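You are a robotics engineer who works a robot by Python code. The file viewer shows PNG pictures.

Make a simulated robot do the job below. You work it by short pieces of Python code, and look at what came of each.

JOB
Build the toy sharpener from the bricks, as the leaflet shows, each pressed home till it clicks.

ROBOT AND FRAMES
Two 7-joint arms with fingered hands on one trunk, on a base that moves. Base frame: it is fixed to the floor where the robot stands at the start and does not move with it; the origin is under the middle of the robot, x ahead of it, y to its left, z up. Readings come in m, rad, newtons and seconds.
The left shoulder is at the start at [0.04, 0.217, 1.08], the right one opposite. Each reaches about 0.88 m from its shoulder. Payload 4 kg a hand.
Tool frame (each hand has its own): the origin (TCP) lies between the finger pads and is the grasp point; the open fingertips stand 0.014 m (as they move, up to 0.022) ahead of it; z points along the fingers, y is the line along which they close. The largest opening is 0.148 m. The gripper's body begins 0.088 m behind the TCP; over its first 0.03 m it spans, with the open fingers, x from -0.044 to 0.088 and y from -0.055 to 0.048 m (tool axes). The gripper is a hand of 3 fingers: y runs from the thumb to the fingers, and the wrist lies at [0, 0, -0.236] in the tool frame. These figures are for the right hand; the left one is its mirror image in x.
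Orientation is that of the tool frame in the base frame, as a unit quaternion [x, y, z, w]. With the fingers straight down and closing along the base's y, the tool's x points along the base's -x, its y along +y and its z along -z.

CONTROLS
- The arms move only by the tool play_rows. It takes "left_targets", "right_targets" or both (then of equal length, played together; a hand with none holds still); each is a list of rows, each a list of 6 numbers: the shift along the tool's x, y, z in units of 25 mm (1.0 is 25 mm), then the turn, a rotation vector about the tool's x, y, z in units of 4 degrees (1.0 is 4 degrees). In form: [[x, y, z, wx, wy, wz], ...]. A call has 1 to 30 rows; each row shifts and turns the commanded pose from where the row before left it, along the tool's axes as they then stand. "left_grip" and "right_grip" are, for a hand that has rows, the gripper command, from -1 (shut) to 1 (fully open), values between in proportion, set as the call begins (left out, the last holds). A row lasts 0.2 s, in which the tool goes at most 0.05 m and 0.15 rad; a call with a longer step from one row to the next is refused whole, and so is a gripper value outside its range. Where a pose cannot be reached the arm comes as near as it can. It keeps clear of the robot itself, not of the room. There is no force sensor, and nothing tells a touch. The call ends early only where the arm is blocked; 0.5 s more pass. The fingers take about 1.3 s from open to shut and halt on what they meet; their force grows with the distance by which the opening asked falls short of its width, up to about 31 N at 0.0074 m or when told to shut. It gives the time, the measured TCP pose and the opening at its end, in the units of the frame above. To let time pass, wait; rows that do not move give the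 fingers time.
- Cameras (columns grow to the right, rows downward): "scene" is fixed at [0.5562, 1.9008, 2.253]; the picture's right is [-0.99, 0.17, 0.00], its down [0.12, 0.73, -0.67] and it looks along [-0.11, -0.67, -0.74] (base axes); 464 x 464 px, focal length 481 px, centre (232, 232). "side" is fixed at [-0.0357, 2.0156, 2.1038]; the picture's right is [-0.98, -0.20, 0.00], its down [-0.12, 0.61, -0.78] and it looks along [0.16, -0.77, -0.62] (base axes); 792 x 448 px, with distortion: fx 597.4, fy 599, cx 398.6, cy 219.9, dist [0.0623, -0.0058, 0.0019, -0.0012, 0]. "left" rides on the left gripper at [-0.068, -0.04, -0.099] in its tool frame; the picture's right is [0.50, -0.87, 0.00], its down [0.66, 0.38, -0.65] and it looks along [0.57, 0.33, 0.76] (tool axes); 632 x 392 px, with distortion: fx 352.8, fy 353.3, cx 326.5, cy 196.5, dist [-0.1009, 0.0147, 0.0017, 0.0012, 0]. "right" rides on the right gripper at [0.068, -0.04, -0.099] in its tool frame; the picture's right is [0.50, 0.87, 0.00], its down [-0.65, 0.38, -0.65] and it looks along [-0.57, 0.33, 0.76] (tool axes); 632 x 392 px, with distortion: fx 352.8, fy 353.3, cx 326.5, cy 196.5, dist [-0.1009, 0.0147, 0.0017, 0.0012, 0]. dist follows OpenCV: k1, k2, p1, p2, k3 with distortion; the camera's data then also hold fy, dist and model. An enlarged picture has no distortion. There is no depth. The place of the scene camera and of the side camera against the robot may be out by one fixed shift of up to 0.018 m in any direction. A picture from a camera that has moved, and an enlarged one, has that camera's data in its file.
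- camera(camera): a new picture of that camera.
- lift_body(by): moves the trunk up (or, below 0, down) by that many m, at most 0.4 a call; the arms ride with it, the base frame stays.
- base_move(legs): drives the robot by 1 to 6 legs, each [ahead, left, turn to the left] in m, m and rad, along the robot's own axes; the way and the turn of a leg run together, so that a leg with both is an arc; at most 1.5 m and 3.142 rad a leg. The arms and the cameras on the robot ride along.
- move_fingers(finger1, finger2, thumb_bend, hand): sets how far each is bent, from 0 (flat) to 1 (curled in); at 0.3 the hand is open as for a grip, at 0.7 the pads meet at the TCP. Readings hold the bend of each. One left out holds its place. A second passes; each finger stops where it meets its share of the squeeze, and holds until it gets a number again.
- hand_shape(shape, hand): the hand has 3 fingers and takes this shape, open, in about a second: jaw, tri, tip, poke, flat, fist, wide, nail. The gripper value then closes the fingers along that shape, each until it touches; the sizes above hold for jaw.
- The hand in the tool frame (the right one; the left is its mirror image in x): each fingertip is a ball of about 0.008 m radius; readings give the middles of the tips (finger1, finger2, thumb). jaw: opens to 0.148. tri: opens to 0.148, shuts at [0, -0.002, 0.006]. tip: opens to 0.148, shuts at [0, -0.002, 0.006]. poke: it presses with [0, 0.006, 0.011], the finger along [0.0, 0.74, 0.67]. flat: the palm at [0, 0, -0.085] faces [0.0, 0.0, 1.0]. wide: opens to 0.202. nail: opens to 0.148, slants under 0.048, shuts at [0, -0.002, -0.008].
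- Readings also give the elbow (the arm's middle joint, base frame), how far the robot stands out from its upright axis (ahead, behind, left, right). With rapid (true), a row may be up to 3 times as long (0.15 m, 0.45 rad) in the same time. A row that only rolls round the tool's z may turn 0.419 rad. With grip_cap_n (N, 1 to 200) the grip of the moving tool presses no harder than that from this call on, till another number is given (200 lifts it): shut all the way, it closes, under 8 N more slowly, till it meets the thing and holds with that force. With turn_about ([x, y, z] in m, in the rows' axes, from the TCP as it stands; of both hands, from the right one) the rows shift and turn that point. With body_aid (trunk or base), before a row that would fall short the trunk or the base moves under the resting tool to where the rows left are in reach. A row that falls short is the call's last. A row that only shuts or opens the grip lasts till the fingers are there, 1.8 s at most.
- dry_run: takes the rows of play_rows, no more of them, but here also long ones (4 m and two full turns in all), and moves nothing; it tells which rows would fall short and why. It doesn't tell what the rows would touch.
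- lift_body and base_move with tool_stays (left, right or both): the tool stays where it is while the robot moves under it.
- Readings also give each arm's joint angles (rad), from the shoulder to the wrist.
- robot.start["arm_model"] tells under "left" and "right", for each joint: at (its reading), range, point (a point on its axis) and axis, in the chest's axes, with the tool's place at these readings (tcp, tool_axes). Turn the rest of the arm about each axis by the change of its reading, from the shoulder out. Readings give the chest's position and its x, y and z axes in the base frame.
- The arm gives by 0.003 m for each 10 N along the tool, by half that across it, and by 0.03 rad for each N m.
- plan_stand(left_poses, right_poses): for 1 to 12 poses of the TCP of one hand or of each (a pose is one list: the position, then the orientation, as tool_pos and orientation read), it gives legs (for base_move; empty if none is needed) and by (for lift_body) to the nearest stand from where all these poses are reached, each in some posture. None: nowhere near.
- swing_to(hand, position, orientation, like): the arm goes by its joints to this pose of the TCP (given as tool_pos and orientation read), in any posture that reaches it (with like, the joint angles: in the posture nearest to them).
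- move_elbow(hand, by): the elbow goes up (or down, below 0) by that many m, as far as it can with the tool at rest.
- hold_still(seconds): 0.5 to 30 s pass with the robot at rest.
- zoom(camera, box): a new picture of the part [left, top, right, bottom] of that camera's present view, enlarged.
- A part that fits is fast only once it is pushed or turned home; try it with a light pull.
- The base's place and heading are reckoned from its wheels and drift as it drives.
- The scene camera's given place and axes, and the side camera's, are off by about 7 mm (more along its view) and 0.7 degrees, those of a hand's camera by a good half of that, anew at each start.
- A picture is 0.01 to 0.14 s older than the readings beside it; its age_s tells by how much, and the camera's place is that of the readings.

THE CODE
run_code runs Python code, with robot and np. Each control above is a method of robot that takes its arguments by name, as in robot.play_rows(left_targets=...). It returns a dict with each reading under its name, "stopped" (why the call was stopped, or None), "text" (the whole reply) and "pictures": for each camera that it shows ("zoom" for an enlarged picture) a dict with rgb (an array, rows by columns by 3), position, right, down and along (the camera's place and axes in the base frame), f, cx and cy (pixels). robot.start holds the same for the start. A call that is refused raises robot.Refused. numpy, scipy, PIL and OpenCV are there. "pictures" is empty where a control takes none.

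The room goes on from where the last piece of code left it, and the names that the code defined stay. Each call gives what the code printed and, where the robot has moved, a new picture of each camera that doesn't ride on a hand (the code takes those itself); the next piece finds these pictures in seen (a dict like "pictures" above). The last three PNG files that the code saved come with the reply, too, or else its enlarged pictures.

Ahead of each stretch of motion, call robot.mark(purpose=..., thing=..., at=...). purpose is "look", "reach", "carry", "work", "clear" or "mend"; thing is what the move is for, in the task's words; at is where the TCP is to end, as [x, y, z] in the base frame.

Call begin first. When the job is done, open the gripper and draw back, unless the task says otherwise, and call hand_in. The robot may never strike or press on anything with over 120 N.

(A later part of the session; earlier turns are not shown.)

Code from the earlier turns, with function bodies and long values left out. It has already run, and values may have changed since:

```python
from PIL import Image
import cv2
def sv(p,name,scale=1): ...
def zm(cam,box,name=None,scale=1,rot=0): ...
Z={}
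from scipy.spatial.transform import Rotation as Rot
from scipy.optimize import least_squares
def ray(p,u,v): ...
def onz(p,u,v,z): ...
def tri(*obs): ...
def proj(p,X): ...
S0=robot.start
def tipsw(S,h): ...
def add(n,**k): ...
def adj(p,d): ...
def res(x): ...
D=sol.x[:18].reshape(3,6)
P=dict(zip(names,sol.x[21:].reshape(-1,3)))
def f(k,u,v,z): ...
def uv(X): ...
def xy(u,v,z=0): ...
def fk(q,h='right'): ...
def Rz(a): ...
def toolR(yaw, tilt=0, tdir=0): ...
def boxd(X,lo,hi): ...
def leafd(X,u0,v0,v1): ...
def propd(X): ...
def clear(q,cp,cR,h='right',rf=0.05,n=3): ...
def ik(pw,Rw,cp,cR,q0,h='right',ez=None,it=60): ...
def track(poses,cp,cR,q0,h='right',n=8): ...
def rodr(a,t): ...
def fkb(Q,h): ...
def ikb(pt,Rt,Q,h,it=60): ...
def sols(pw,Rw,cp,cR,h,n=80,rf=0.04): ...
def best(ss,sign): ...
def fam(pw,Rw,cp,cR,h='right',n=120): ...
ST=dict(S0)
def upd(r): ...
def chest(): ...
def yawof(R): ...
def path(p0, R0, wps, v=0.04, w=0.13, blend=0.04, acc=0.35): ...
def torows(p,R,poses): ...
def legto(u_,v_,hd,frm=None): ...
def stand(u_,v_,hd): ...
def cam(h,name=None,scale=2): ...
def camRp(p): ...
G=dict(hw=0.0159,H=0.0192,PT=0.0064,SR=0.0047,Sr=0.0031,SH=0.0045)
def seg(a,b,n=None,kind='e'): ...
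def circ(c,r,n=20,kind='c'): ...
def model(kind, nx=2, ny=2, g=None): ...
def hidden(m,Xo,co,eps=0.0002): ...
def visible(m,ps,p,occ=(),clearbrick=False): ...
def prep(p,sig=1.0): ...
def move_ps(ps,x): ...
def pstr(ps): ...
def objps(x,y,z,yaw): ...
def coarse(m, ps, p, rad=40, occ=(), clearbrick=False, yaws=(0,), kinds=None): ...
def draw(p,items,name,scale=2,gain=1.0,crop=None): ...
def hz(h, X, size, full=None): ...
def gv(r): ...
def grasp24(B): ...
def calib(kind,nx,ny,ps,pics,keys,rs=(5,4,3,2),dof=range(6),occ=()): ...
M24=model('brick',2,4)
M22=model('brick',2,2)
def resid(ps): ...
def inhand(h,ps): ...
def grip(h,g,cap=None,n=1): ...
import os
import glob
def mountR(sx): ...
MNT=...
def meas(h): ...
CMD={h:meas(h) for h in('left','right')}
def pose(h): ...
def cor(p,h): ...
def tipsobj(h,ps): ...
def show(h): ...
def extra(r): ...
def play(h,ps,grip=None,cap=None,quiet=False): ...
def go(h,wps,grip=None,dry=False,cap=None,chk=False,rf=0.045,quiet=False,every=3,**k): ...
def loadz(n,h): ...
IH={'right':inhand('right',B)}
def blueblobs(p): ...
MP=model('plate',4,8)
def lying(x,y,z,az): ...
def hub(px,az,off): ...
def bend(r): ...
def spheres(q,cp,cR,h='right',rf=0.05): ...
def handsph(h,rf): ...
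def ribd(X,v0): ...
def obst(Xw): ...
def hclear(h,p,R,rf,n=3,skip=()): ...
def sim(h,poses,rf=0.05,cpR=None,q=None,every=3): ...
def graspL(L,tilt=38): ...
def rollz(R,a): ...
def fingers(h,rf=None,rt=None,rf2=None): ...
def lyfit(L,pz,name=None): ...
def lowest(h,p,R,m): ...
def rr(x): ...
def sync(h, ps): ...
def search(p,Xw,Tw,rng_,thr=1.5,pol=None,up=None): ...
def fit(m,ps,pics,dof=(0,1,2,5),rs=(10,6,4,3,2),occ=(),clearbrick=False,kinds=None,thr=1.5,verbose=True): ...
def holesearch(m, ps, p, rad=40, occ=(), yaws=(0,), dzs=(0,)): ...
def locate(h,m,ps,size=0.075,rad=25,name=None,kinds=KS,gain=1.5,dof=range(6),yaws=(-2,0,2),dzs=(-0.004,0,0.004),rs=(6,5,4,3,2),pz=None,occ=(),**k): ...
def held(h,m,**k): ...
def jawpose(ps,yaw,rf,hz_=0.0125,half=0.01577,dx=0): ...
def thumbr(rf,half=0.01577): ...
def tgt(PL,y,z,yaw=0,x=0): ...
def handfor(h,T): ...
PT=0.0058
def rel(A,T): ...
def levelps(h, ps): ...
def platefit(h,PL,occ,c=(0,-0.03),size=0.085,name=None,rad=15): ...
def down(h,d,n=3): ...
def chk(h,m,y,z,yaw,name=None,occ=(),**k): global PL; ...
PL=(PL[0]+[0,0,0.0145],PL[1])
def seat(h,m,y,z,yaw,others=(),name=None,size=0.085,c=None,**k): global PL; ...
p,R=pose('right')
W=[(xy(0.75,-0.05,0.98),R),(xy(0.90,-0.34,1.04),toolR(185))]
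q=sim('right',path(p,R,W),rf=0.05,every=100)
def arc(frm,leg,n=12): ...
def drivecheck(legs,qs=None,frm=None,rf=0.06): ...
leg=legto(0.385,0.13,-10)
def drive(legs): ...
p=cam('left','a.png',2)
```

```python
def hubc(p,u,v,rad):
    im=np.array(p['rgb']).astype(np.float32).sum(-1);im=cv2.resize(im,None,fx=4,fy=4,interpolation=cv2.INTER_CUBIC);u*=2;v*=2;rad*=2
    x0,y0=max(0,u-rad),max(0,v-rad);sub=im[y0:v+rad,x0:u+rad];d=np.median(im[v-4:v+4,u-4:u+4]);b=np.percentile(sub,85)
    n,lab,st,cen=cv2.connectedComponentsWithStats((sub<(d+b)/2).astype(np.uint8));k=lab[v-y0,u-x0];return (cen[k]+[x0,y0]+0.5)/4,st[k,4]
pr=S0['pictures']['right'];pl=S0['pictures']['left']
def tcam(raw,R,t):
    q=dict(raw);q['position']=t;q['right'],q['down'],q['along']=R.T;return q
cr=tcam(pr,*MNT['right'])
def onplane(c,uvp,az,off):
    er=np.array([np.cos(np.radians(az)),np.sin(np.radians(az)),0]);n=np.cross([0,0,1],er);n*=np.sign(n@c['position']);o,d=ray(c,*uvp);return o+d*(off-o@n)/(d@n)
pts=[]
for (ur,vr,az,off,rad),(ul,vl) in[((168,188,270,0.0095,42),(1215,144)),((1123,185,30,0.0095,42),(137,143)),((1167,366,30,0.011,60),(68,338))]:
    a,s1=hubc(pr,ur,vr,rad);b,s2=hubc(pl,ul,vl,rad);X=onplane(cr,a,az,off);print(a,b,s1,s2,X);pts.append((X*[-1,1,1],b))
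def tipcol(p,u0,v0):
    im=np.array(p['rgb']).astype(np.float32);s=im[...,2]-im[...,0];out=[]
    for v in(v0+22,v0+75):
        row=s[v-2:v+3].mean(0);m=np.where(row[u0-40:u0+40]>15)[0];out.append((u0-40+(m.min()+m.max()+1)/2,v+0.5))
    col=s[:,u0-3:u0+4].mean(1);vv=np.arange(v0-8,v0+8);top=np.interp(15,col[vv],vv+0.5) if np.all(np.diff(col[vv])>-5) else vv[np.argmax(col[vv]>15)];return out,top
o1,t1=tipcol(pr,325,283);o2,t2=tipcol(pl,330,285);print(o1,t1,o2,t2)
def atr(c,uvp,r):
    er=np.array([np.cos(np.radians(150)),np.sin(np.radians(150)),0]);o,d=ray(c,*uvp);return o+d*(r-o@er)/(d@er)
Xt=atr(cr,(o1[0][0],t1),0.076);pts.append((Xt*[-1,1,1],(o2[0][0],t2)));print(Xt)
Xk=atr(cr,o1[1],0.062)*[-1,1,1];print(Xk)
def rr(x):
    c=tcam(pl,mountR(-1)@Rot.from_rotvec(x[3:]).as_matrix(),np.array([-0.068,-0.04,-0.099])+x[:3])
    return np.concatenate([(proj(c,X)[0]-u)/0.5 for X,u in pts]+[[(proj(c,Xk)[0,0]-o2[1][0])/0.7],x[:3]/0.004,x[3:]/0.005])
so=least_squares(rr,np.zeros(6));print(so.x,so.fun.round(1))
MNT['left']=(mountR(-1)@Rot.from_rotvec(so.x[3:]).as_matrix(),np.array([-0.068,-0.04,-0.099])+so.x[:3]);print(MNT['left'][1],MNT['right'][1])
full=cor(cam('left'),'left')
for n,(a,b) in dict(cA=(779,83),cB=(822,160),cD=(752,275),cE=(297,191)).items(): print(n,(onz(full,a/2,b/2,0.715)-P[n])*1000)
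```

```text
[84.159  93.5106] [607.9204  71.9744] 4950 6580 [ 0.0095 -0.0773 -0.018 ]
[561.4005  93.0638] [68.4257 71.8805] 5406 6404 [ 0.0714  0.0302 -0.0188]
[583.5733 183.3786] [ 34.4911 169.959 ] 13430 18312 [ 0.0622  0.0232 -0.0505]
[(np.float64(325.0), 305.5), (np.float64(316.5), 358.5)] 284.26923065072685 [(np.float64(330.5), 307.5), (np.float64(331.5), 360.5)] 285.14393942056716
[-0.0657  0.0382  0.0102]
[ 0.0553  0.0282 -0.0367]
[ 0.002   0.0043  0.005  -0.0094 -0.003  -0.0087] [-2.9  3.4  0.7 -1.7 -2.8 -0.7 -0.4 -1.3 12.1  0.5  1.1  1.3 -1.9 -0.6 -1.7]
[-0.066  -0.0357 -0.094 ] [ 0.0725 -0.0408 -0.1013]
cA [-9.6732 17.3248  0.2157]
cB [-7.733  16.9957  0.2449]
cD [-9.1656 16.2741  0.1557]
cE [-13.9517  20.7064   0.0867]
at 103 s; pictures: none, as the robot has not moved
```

```python
Xk=atr(cr,(325.3,358.5),0.062)*[-1,1,1]
so=least_squares(rr,np.zeros(6));print(so.x,so.fun.round(1))
MNT['left']=(mountR(-1)@Rot.from_rotvec(so.x[3:]).as_matrix(),np.array([-0.068,-0.04,-0.099])+so.x[:3]);print(MNT['left'][1])
full=cor(cam('left'),'left')
for n,(a,b) in dict(cA=(779,83),cB=(822,160),cD=(752,275),cE=(297,191)).items(): print(n,(onz(full,a/2,b/2,0.715)-P[n])*1000)
print('blueA',onz(full,381/2,519/2,0.736),'clear1',onz(full,862/2,30/2,0.725))
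# odometry against the fixed side camera: the left fingertips
Z['x']=zm('side',[170,70,290,150],'a.png',1.5);px=adj(Z['x'],D[1]);print(proj(px,tipsw(ST,'left'))*1.5)
pz=hz('left',onz(full,862/2,30/2,0.725),0.06);sv(pz,'b.png',1.5)
```

```text
[ 0.0019  0.0054  0.0051 -0.0057  0.003  -0.0025] [-0.8  0.2  0.8 -1.  -0.8  0.5  0.8  0.4  1.1  0.5  1.4  1.3 -1.1  0.6 -0.5]
[-0.0661 -0.0346 -0.0939]
cA [-10.4236  15.0058   0.2157]
cB [-8.5426 14.7219  0.2449]
cD [-9.603  13.9082  0.1557]
cE [-14.4867  16.4206   0.0867]
blueA [0.7826 0.7087 0.736 ] clear1 [0.8569 0.1997 0.725 ]
[[386.5392 493.7958]
 [666.8116 553.6675]
 [690.6864 393.6745]]
at 103 s; pictures: a.png, b.png
```

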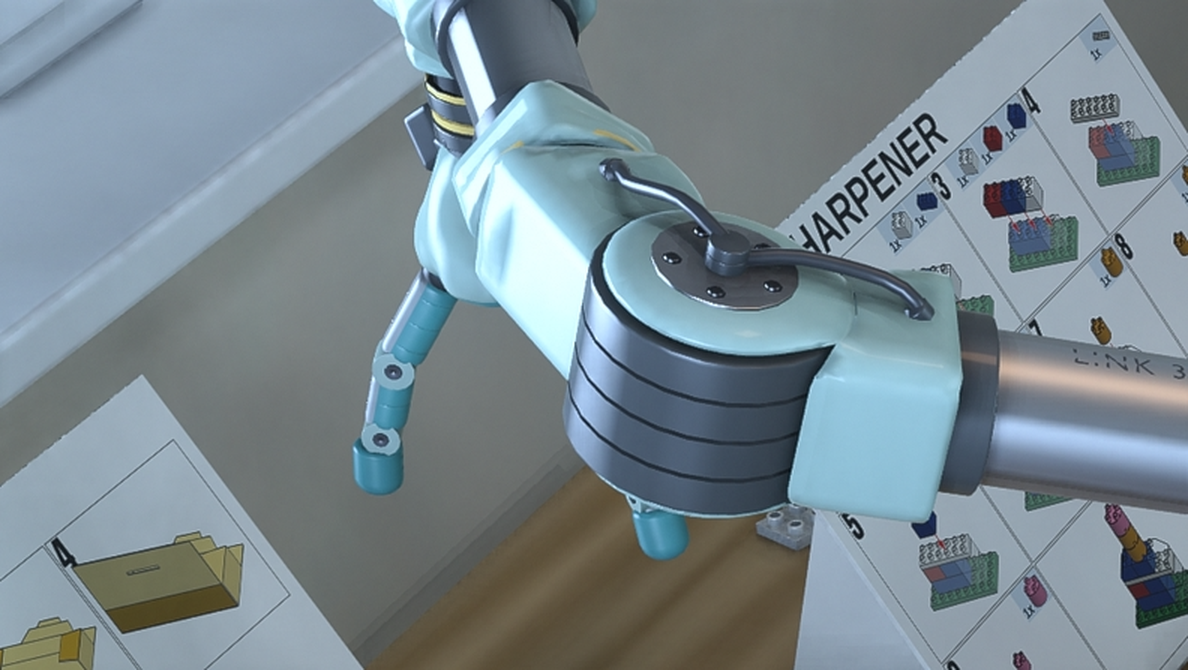

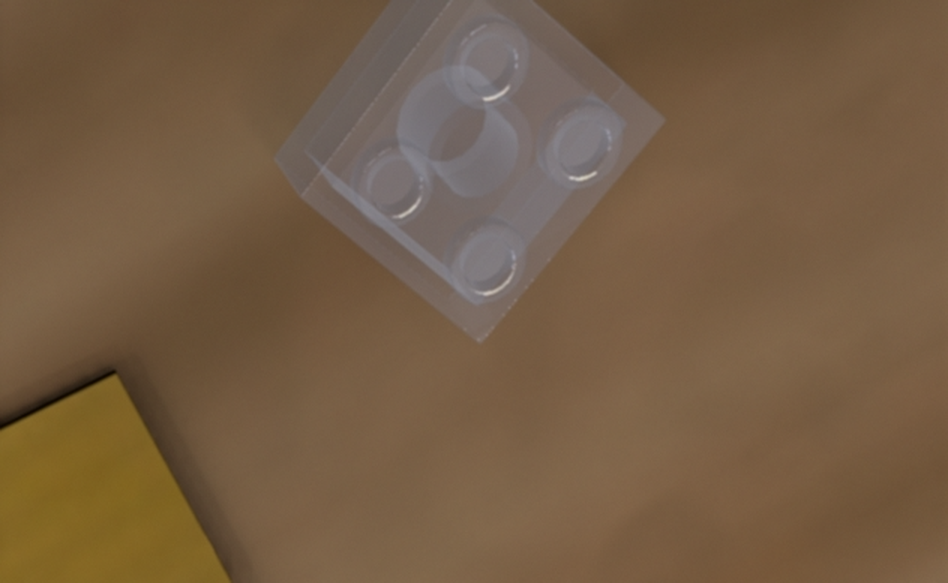

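```python
ODO=[np.eye(3),np.zeros(3)]   # map = R*reading + t
def meas(h): return ODO[0]@np.array(ST[h+'_tool_pos'],float)+ODO[1],ODO[0]@Rot.from_quat(ST[h+'_orientation']).as_matrix()
def chest(): return ODO[0]@np.array(ST['chest position'],float)+ODO[1],ODO[0]@np.array(ST['chest axes'],float).T
def basepose():
    x,y,a=ST['robot x, y, heading'];p=ODO[0]@[x,y,0]+ODO[1];return [p[0],p[1],a+np.arctan2(ODO[0][1,0],ODO[0][0,0])]
def toodo(p): return [round(float(x),4) for x in ODO[0].T@(np.array(p)-ODO[1])]
def mark(purpose,thing,at): robot.mark(purpose=purpose,thing=thing,at=toodo(at))
def rebase(seen_,true_,ang):
    # what my record has at seen_ is really at true_; turn by ang (rad) about it
    R=Rz(ang);t=np.r_[true_[:2],0]-R@np.r_[seen_[:2],0];ODO[0]=R@ODO[0];ODO[1]=R@ODO[1]+t
    for h in CMD: CMD[h]=(R@CMD[h][0]+t,R@CMD[h][1])
    return lambda ps:(R@ps[0]+t,R@ps[1])
_legto=legto
def leg2(u_,v_,hd,frm=None): return _legto(u_,v_,hd,frm or basepose())
def drive(legs):
    x0,y0,a0=basepose();r=upd(robot.base_move(legs=legs));x1,y1,a1=basepose();Rr=Rz(a1-a0)
    for h in CMD: CMD[h]=(np.array([x1,y1,0])+Rr@(CMD[h][0]-[x0,y0,0]),Rr@CMD[h][1])
    print('base',uv([x1,y1,0]).round(3),round(np.degrees(a1)+6.2,1),extra(r),'t',ST['clock']);return r
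def show(h):
    p,R=meas(h);c,cR=CMD[h];print(h,'uv',uv(p).round(3),'yaw %.1f'%yawof(R),'meas-cmd',((p-c)*1000).round(1),np.degrees(Rot.from_matrix(R@cR.T).as_rotvec()).round(2),'w',ST[h+'_width'],'q',np.round(ST[h+'_joint angles'],2),'elb',uv(ODO[0]@ST[h+'_elbow']+ODO[1]).round(2),'t',ST['clock'])
rebase(P['cB']+[-0.0085,0.0147,0],P['cB'],np.radians(-0.8))
CMD['left']=meas('left');CMD['right']=meas('right')
MC=dict(M22,clear=True)
KC=['top','bot','vert']
C1=objps(0.866,0.185,0.7135,96)
pz=hz('left',C1[0],0.06);C1=coarse(MC,C1,pz,40,yaws=(-4,-2,0,2,4),kinds=KC);C1=fit(MC,C1,[pz],rs=(4,3,2),kinds=KC,dof=(0,1,5),thr=1.0);draw(pz,[(MC,C1)],'a.png',scale=1.5)
gp,gR=jawpose(C1,yawof(C1[1])+90,0.009,0.0135)
W=[(xy(0.84,0.31,0.88),toolR(165)),(gp+[0,0,0.045],gR)]
p,R=pose('left');sim('left',path(p,R,W+[(gp,gR)]),rf=0.05,every=5);
```

```text
fit n=57 med=0.79 in=0.54 p=[865.17 180.83 713.5 ] yaw=93.37 tilt=(0.00,0.00)
0 [0.91  0.352 1.017] [ 1.95  0.73 -1.64  1.48 -2.1   2.23 -1.55] 0.0 [0.71 0.54 1.19] [(0.144, 'leaf', 'Tdist'), (0.203, 'leaf2', 'Fdist'), (0.209, 'sill', 'cam')]
5 [0.882 0.335 0.962] [ 1.77  0.78 -1.49  1.69 -2.19  2.22 -0.79] 0.0 [0.72 0.55 1.14] [(0.118, 'leaf', 'Tknuck'), (0.198, 'rib', 'Tknuck'), (0.207, 'sill', 'cam')]
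10 [0.852 0.317 0.903] [ 1.55  0.79 -1.34  1.87 -2.31  2.22 -0.02] 0.0 [0.72 0.56 1.08] [(0.119, 'leaf', 'Tknuck'), (0.174, 'table', 'Ttip'), (0.199, 'leaf2', 'Ttip')]
15 [0.827 0.274 0.772] [ 1.18  0.7  -1.27  1.95 -2.56  2.13  0.68] 0.0 [0.72 0.53 0.97] [(0.043, 'table', 'Ftip'), (0.062, 'leaf', 'Fdist'), (0.133, 'rib', 'Fdist')]
17 [0.826 0.271 0.733] [ 1.1   0.68 -1.28  1.91 -2.61  2.06  0.72] 0.0 [0.71 0.52 0.95] [(0.004, 'table', 'Ftip'), (0.047, 'leaf', 'Fdist'), (0.124, 'rib', 'Fdist')]
worst (0.047, 'leaf', 'Fdist', 17)
at 103 s; pictures: a.png
```

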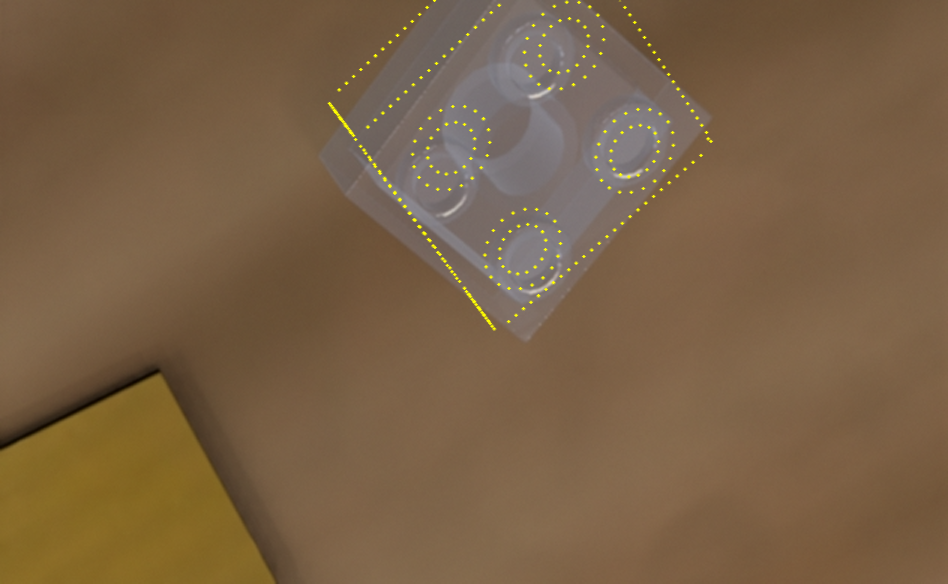

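```python
def fromcorners(pz,pts,scale,ztop,zbot):
    X=np.array([onz(pz,a/scale,b/scale,ztop) for a,b in pts]);c=(X[0]+X[2])/2;d1=X[1]-X[0];d2=X[2]-X[1]
    a=np.angle(np.exp(4j*np.arctan2(d1[1],d1[0]))+np.exp(4j*np.arctan2(d2[1],d2[0])))/4;print('sides',np.linalg.norm(d1),np.linalg.norm(d2));return objps(c[0],c[1],zbot,np.degrees(a)+90)
C1=fromcorners(pz,[(347,194),(527,341),(710,119)],1.5,0.7325,0.7135);print(pstr(C1))
gp,gR=jawpose(C1,yawof(C1[1])+90,0.009,0.0135);print(yawof(gR))
W=[(xy(0.84,0.31,0.88),toolR(165)),(gp+[0,0,0.045],gR)]
mark('reach','clear 2x2 brick',gp)
go('left',W,grip=gv(0.046))
pz=hz('left',C1[0]+[0,0,0.01],0.06);C1=coarse(MC,C1,pz,30,yaws=(-2,0,2),kinds=KC);C1=fit(MC,C1,[pz],rs=(8,6,4,3,2),kinds=KC,thr=1.0);draw(pz,[(MC,C1)],'a.png',scale=2)
```

```text
sides 0.0314336890263305 0.03109884214176964
p=[864.24 182.44 713.5 ] yaw=105.52 tilt=(0.00,0.00)
-164.4798677830579
left uv [0.824 0.269 0.778] yaw -164.4 meas-cmd [-1.8 -0.  -0.4] [0.16 0.02 0.1 ] w 0.0758 q [ 1.2   0.69 -1.27  1.98 -2.56  2.15  0.94] elb [0.72 0.53 0.98] t 107.4
fit n=201 med=0.36 in=0.86 p=[867.53 182.6  715.51] yaw=105.26 tilt=(0.00,0.00)
at 107 s; pictures: scene, side, a.png
```

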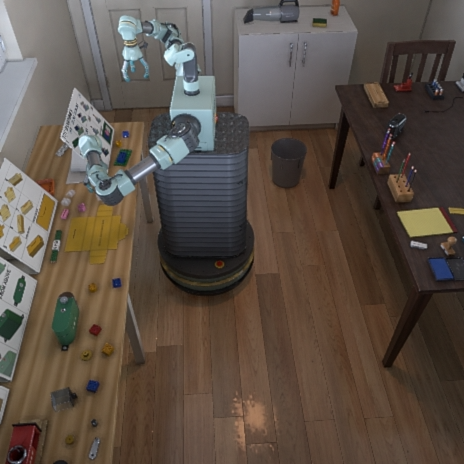

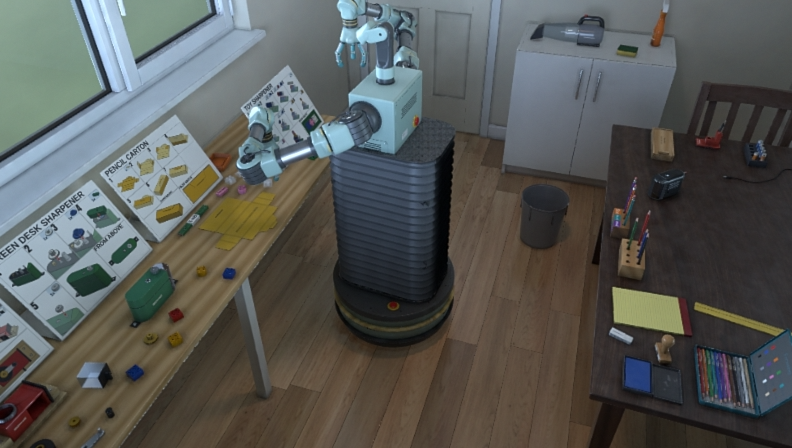

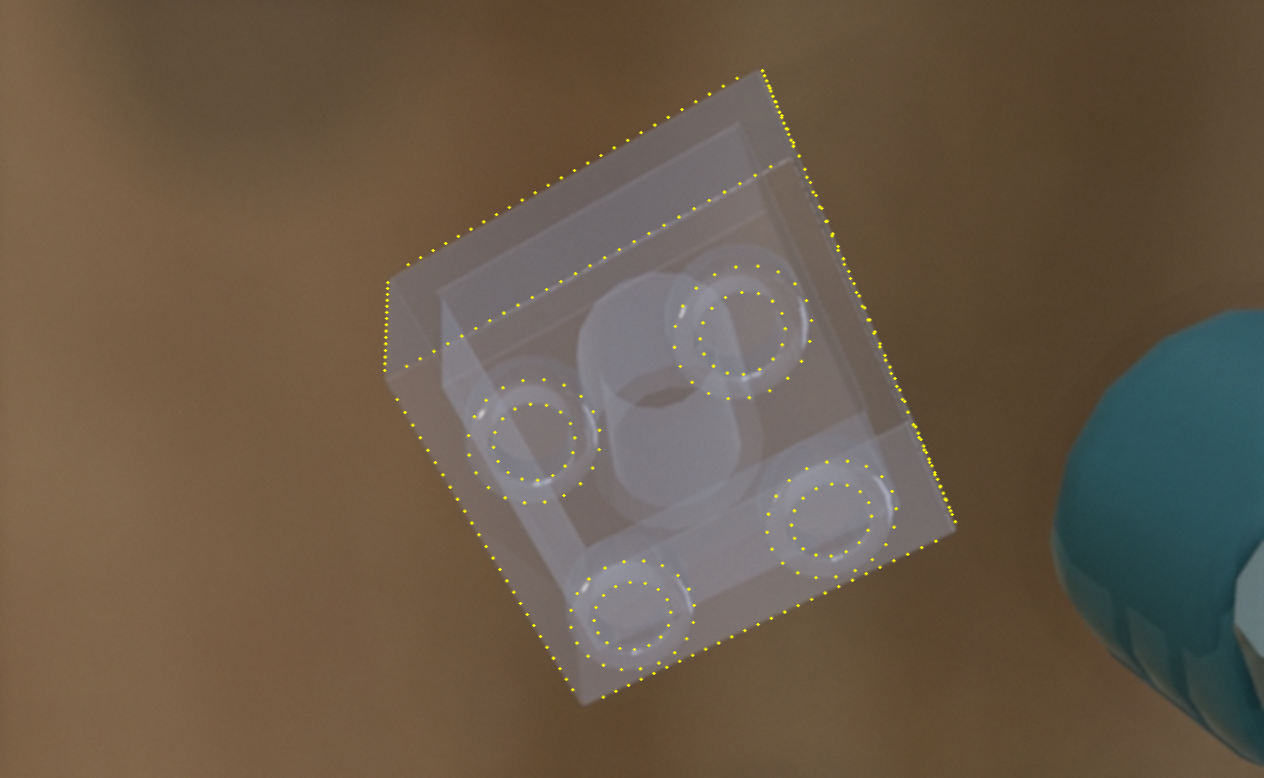

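```python
gp,gR=jawpose(C1,yawof(C1[1])+90,0.0085,0.014)
go('left',[(gp,gR)],v=0.015)
def cfit(h,ps,m=None,size=0.06,rad=20,dof=range(6),name=None,yaws=(-2,0,2),rs=(8,6,4,3,2),occ=(),pz=None,kinds=KC):
    m=m or MC;pz=pz or hz(h,ps[0]+[0,0,0.01],size)
    if rad: ps=coarse(m,ps,pz,rad,yaws=yaws,kinds=kinds,occ=occ)
    ps=fit(m,ps,[pz],rs=(6,4),kinds=kinds,thr=1.0,verbose=False,occ=occ)
    ps=fit(m,ps,[pz],rs=rs,kinds=kinds,thr=1.0,dof=dof,occ=occ);cfit.pz=pz
    if name:draw(pz,[(m,ps)],name,scale=1.5)
    return ps
C1=cfit('left',C1,dof=(0,1,2,5));tt=tipsobj('left',C1);print(tt.tolist());print(pstr(inhand('left',C1)))
if 12.5<tt[:,2].mean()<15.5:
    fingers('left',0.0085,thumbr(0.0085)-0.0047)
    C1=cfit('left',C1,name='a.png');print(tipsobj('left',C1).tolist());IH['left']=inhand('left',C1);print(pstr(IH['left']))
```

```text
left uv [0.827 0.27  0.737] yaw -164.4 meas-cmd [-2.1  0.9  1.9] [0.07 0.09 0.36] w 0.0758 q [ 1.12  0.69 -1.28  1.93 -2.6   2.06  0.94] elb [0.71 0.53 0.95] t 108.8
fit n=193 med=0.32 in=0.89 p=[866.51 181.06 713.77] yaw=104.97 tilt=(0.00,0.00)
[[-36.7, 41.5, 15.4], [-36.6, -39.7, 16.1], [33.0, 1.6, 16.3]]
p=[  1.22 -13.44  21.75] yaw=-179.71 tilt=(0.00,0.00)
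at 109 s; pictures: scene, side, 298_zoom.png
```

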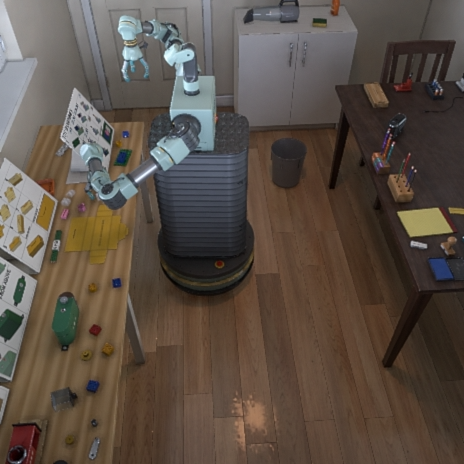

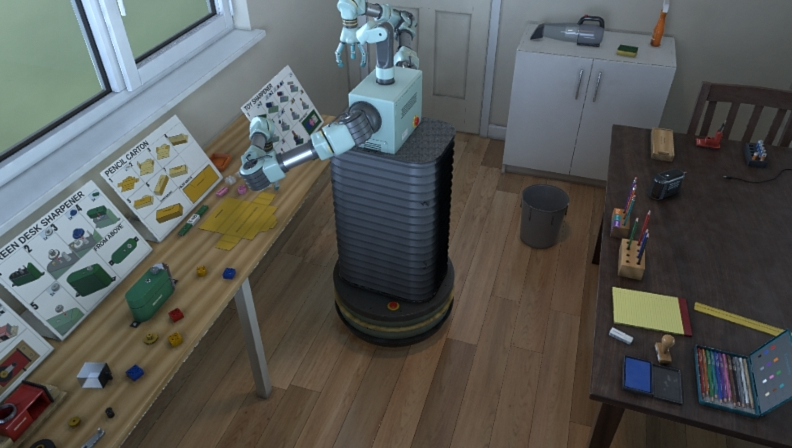

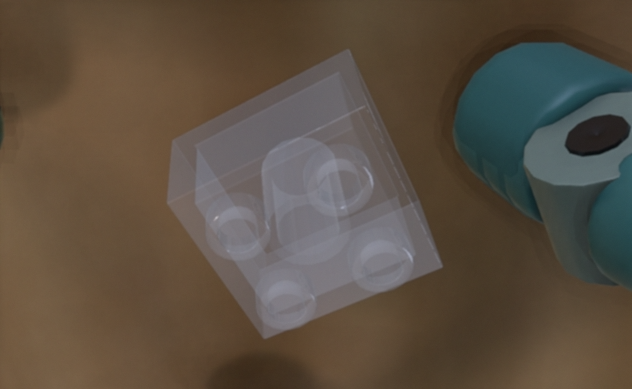

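```python
gp,gR=jawpose(C1,yawof(C1[1])+90,0.0085,0.014)
go('left',[(gp,gR)],v=0.01,quiet=True)
fingers('left',0.0085,0.040)
C1=cfit('left',C1,dof=(0,1,2,5));print(tipsobj('left',C1).tolist())
fingers('left',None,thumbr(0.0085)-0.0047)
C1=cfit('left',C1,name='a.png');print(tipsobj('left',C1).tolist());IH['left']=inhand('left',C1);print(pstr(IH['left']))
```

```text
t 110.7 w 0.0328 [0.68, 0.68, 0.52] [[-9.6, 5.9, 6.7], [9.8, 5.8, 5.6], [-0.3, -40.7, 6.0]] []
fit n=143 med=0.31 in=0.89 p=[868.91 181.62 714.41] yaw=106.04 tilt=(0.00,0.00)
[[-23.0, 10.1, 12.7], [-23.3, -9.3, 13.8], [23.4, -0.1, 13.4]]
t 111.8 w 0.0281 [0.68, 0.68, 0.56] [[-9.1, 6.1, 7.6], [9.1, 6.0, 6.5], [-0.1, -36.1, 7.7]] []
fit n=115 med=0.18 in=0.91 p=[865.8  180.76 714.05] yaw=104.80 tilt=(2.13,0.00)
[[-20.6, 9.3, 11.3], [-20.5, -8.9, 12.6], [21.6, 0.4, 12.8]]
p=[  0.1  -14.05  19.72] yaw=-179.83 tilt=(0.55,-2.06)
at 112 s; pictures: scene, side, a.png
```

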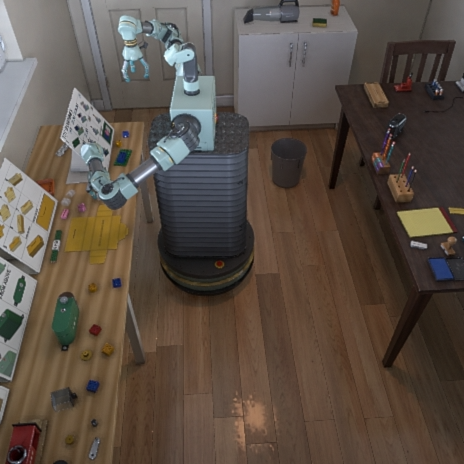

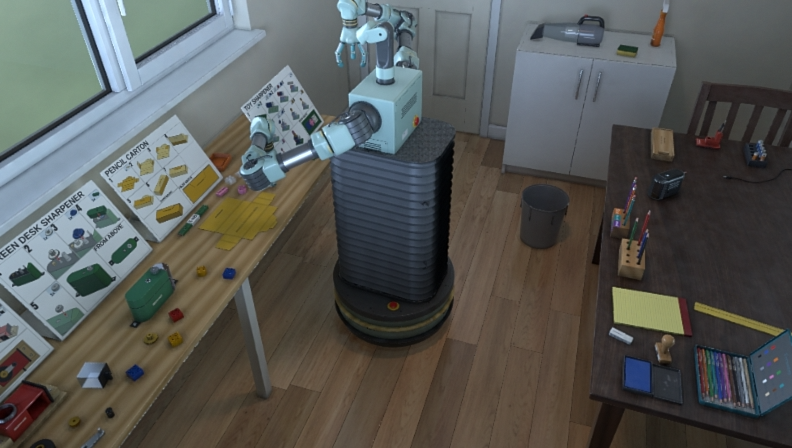

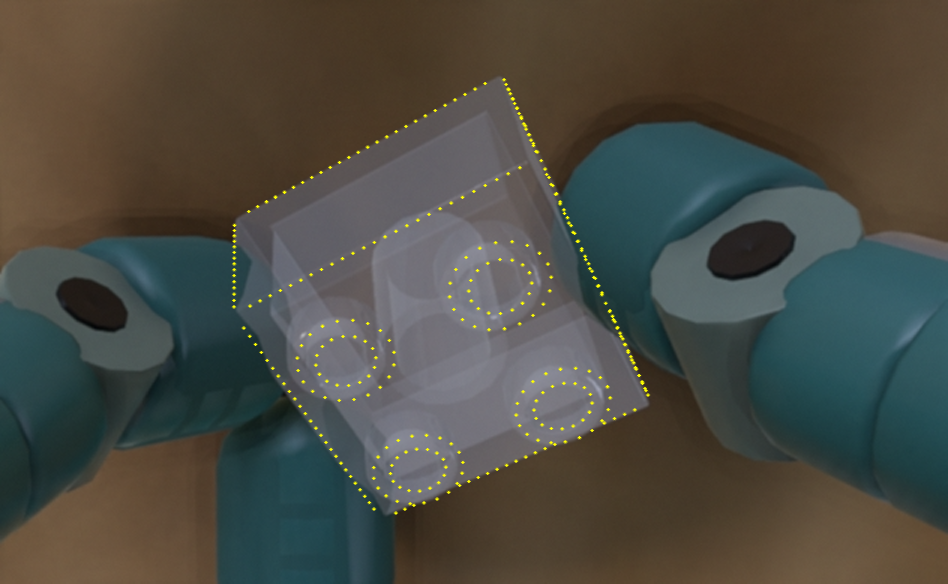

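```python
grip('left',-1,12)
pz=hz('left',C1[0]+[0,0,0.01],0.055)
im=np.array(pz['rgb']).astype(np.float32);lo,hi=np.percentile(im,[1,99.5]);Image.fromarray(np.clip((im-lo)/(hi-lo)*255,0,255).astype(np.uint8)).resize((1264,778),Image.LANCZOS).save('a.png')
```

```text
t 112.8 w 0.0275 [0.7, 0.7, 0.56] [[-0.0045, 0.0061, 0.0052], [0.006, 0.0056, 0.0067], [0.0001, -0.0363, 0.0066]] []
at 113 s; pictures: scene, side, a.png
```

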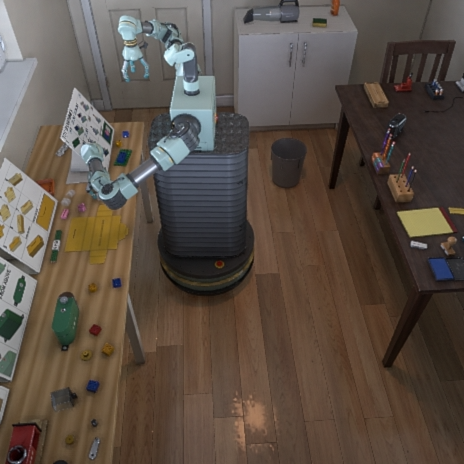

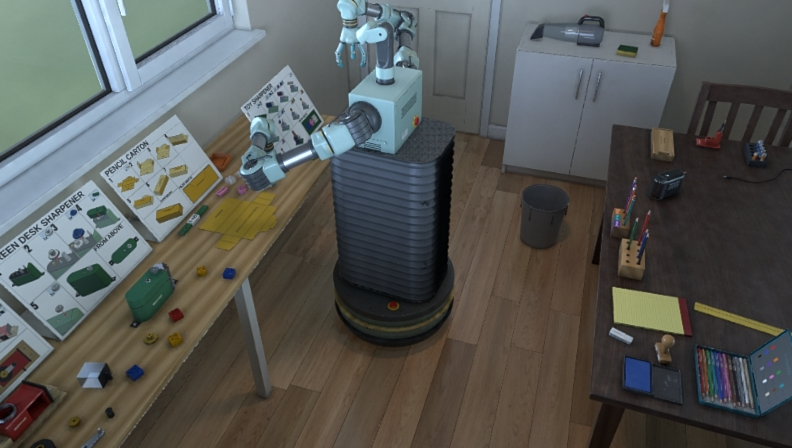

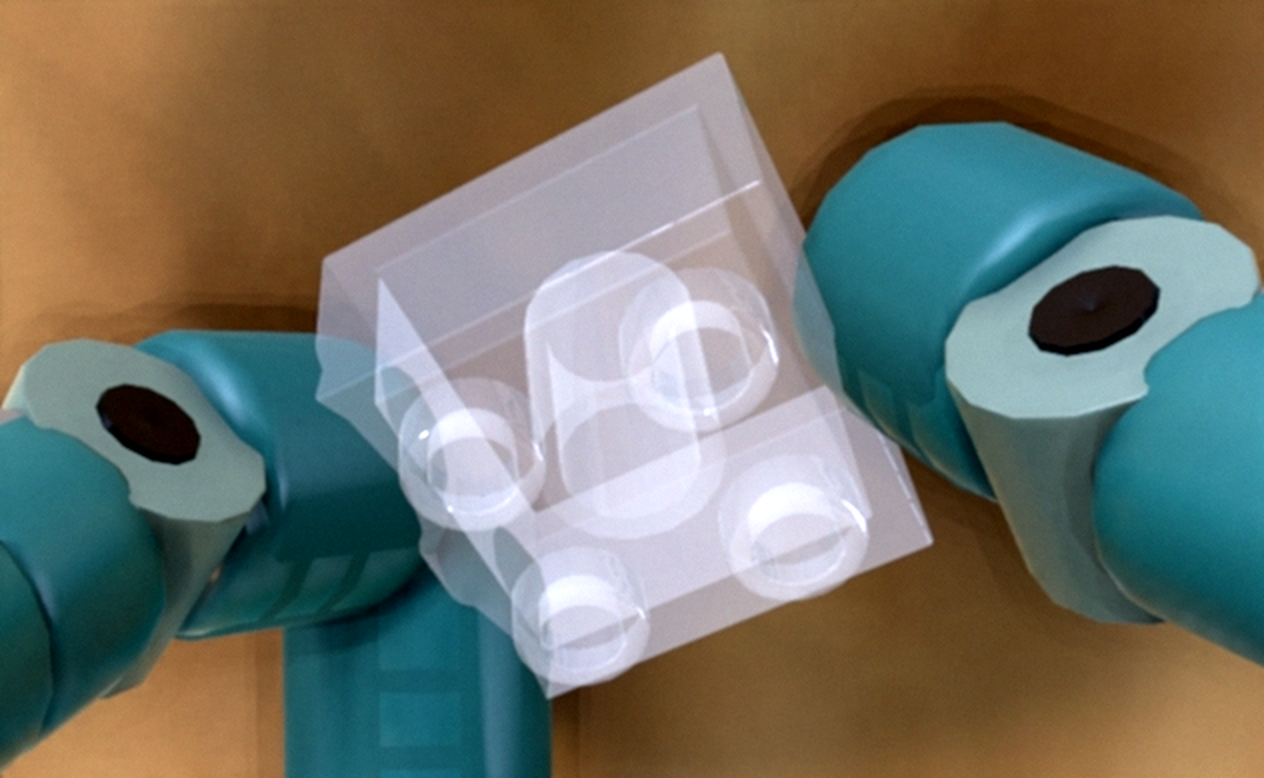

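```python
def pnp(ps,pz,cs,scale):
    def rr(x):
        t,R=move_ps(ps,x);return np.concatenate([proj(pz,t+R@np.array(c))[0]*scale-u for c,u in cs])
    so=least_squares(rr,np.zeros(6));print('pnp res',np.abs(so.fun).max().round(1));return move_ps(ps,so.x)
def nearest_corners(m,ps,pz,pix,scale):
    a,b=m['ab'];cand=[(x,y,z) for x in(-a,a) for y in(-b,b) for z in(0,m['H'])];uu=proj(pz,ps[0]+np.array(cand)@ps[1].T)*scale
    return [(cand[int(np.argmin(np.linalg.norm(uu-p,axis=1)))],p) for p in pix]
cs=nearest_corners(MC,C1,pz,[(722,53),(323,260),(317,399),(931,543),(548,698),(762,180)],2)
Cn=pnp(C1,pz,cs,2);print(pstr(Cn))
def back(px,z): 
    o,d=ray(pz,px[0]/2,px[1]/2);o=Cn[1].T@(o-Cn[0]);d=Cn[1].T@d;return ((o+d*(z-o[2])/d[2])*1000).round(2)
print('inner bottom',back((698,104),0),back((379,272),0))
for z in(0.016,0.017,0.0175):print('ceiling',z,back((730,229),z),back((376,400),z))
print('tube bottom',[np.hypot(*back(p,0)[:2]).round(2) for p in[(610,250),(528,310),(680,285)]])
def enh(pz,items=(),name='a.png',scale=2,hid=True):
    im=np.array(pz['rgb']).astype(np.float32);lo,hi=np.percentile(im,[1,99.5]);im=cv2.resize(np.clip((im-lo)/(hi-lo)*255,0,255).astype(np.uint8),None,fx=scale,fy=scale,interpolation=cv2.INTER_CUBIC)
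    for it in items:
        m,ps=it[:2];col=it[2] if len(it)>2 else(255,0,0);v=visible(m,ps,pz,it[3] if len(it)>3 else(),m.get('clear',False))
        for a,b in proj(pz,ps[0]+m['X'][v]@ps[1].T)*scale-0.5: cv2.circle(im,(int(round(a*8)),int(round(b*8))),7,col,-1,cv2.LINE_AA,3)
    Image.fromarray(im).save(name)
enh(pz,[(MC,Cn)])
```

```text
pnp res 9.9
p=[866.05 180.3  713.33] yaw=105.49 tilt=(-0.35,-0.32)
inner bottom [12.93 13.12 -0.  ] [-13.11  13.04   0.  ]
ceiling 0.016 [12.56 12.07 16.  ] [-13.44  12.31  16.  ]
ceiling 0.017 [12.65 12.63 17.  ] [-13.08  12.87  17.  ]
ceiling 0.0175 [12.7  12.91 17.5 ] [-12.9   13.15  17.5 ]
tube bottom [np.float64(6.55), np.float64(6.73), np.float64(5.98)]
at 113 s; pictures: a.png
```

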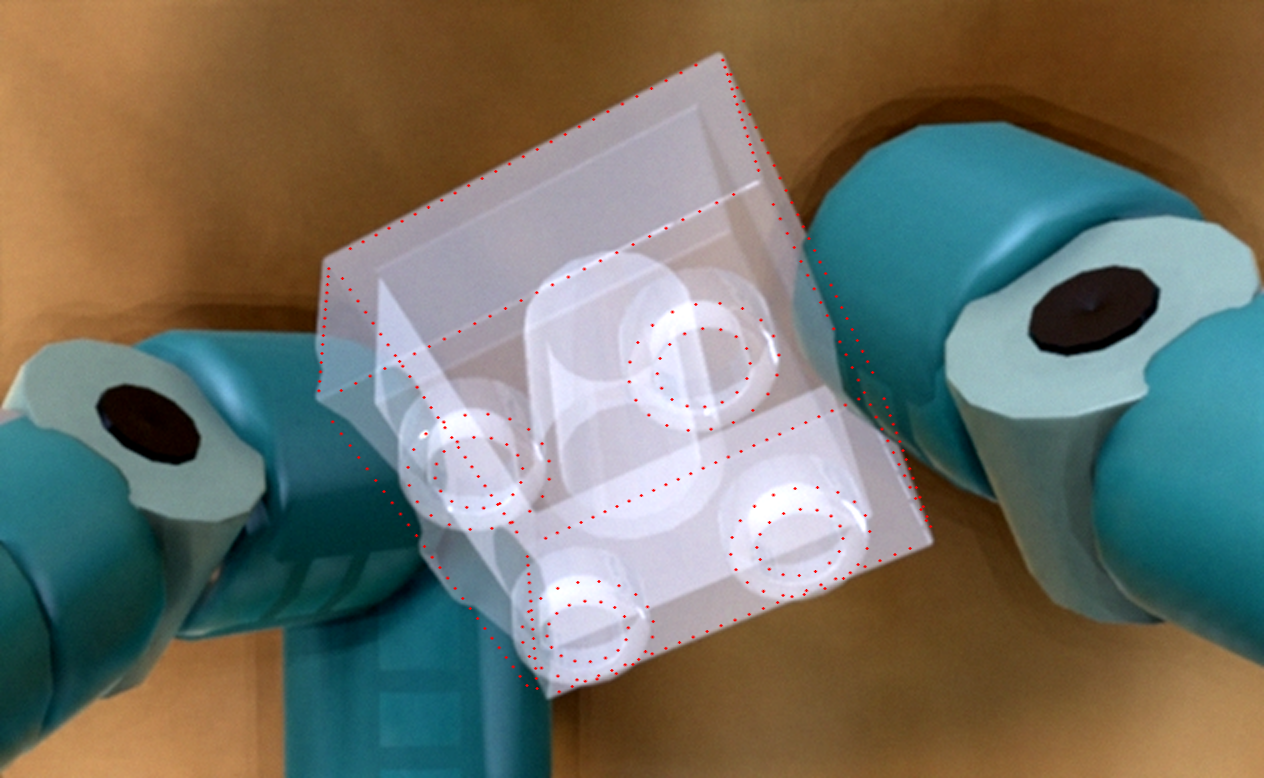

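```python
GC=dict(G,iw=0.0130,ih=0.0174,TR=0.0066)
def cmodel(g,kind='brick'):
    m=model(kind,2,2,g);E=[];w=g['iw'];cs=[(-w,-w),(w,-w),(w,w),(-w,w)]
    for i in range(4):
        E.append(seg((*cs[i],0),(*cs[(i+1)%4],0),n=20,kind='in'))
        if kind=='brick':E+=[seg((*cs[i],g['ih']),(*cs[(i+1)%4],g['ih']),n=20,kind='in'),seg((*cs[i],0),(*cs[i],g['ih']),n=12,kind='in')]
    for x,y in m['st']:E+=[circ((x,y,g['H']),g['SR'],16,'in'),circ((x,y,g['H']),g['Sr'],12,'in')]
    E.append(circ((0,0,0),g['TR'],24,'in'))
    m['X']=np.vstack([m['X']]+[e[0] for e in E]);m['T']=np.vstack([m['T']]+[e[1] for e in E]);m['K']=np.array(list(m['K'])+sum([e[2] for e in E],[]));m['clear']=True;return m
def visible(m,ps,p,occ=(),clearbrick=False):
    c=np.array(p['position']);t,R=ps;Xw=t+m['X']@R.T;vis=~hidden(m,m['X'],R.T@(c-t))
    if m.get('clear'):
        vis|=np.isin(m['K'],['in','hole','stud'])
        if 'tips' in p:
            for x in p['tips']:
                d=Xw-c;s=np.clip(((x-c)@d.T)/(d*d).sum(1),0,1);vis&=np.linalg.norm(c+d*s[:,None]-x,axis=1)>0.0115
    for m2,(t2,R2) in occ: vis&=~hidden(m2,(Xw-t2)@R2,R2.T@(c-t2),-0.0006)
    return vis
def nomask(p,h=None):
    prep(p);p['_m']=np.zeros_like(p['_m'])
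    if h: tp,tR=pose(h);p['tips']=tp+(np.array(ST[h+'_fingertips'])-[0,0,0.002])@tR.T
    return p
def calibc(pairs,keys,g,mk,rs=(4,3,3,2,2,1.5),thr=0.6):
    g=dict(g);pss=[ps for p,ps in pairs];N=len(pairs)
    for r_ in rs:
        m=mk(g);dX=[]
        for k in keys:
            g2=dict(g);g2[k]+=1e-8;dX.append((mk(g2)['X']-m['X'])/1e-8)
        dX=np.array(dX);dat=[]
        for (p,_),ps in zip(pairs,pss):
            v=np.where(visible(m,ps,p))[0];q,n,ok,b=search(p,ps[0]+m['X'][v]@ps[1].T,m['T'][v]@ps[1].T,r_,thr);dat.append((p,v[ok],q[ok],n[ok],np.minimum(1,b[ok]/3)**0.5))
        sc6=np.array([1e-3]*3+[0.02]*3)
        def rr(y):
            X=m['X']+np.tensordot(y[6*N:]*1e-3,dX,1);o=[y*0.1]
            for i,(p,v,q,n,w) in enumerate(dat):
                t,R=move_ps(pss[i],y[6*i:6*i+6]*sc6);o.append(((proj(p,t+X[v]@R.T)-q)*n).sum(1)*w)
            return np.concatenate(o)
        so=least_squares(rr,np.zeros(6*N+len(keys)),loss='cauchy',f_scale=max(0.4,r_/4))
        pss=[move_ps(pss[i],so.x[6*i:6*i+6]*sc6) for i in range(N)]
        for k,d in zip(keys,so.x[6*N:]):g[k]+=d*1e-3
    e=np.abs(so.fun);print({k:round(float(g[k])*1000,2) for k in keys},'n',len(e),'med %.2f in %.2f'%(np.median(e),(e<1).mean()))
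    for ps in pss:print('  ',pstr(ps))
    return g,pss
ids=sorted(int(os.path.basename(x)[:3]) for x in glob.glob('pics/*_zoom.json'));print(ids[-8:])
pA=nomask(loadz(ids[ids.index(298)-1],'left'));pB=nomask(loadz(298,'left'));pC=nomask(pz,'left')
tp,tR=pose('left');RB=Rz(np.radians(105.2-90))
psA=coarse(MC,(np.array([0.8675,0.1826,0.7155-0.047]),RB),pA,40,kinds=KC);psA=fit(MC,psA,[pA],rs=(8,6,4,3),kinds=KC,thr=1.0)
psB=coarse(MC,(np.array([0.8675,0.1826,0.7125]),RB),pB,40,kinds=KC);psB=fit(MC,psB,[pB],rs=(8,6,4,3),kinds=KC,thr=1.0)
GC2,pss=calibc([(pA,psA),(pB,psB),(pC,Cn)],['hw','H','iw','ih','SR','Sr','SH','TR'],GC,cmodel)
MC2=cmodel(GC2);enh(pC,[(MC2,pss[2])]);enh(pB,[(MC2,pss[1])],'b.png')
```

```text
[287, 289, 291, 294, 298, 303, 306, 310]
fit n=201 med=0.42 in=0.96 p=[869.57 181.06 671.21] yaw=104.69 tilt=(0.00,0.00)
fit n=195 med=0.32 in=0.88 p=[865.49 179.53 712.03] yaw=104.66 tilt=(0.00,0.00)
{'hw': 15.8, 'H': 18.66, 'iw': 12.75, 'ih': 17.03, 'SR': 4.65, 'Sr': 2.93, 'SH': 4.11, 'TR': 6.49} n 1687 med 0.26 in 0.91
   p=[869.56 180.83 671.18] yaw=104.87 tilt=(-0.39,0.26)
   p=[865.51 179.49 712.25] yaw=104.89 tilt=(-0.42,0.26)
   p=[865.78 181.26 715.23] yaw=104.98 tilt=(-0.25,-0.03)
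at 113 s; pictures: a.png, b.png
```

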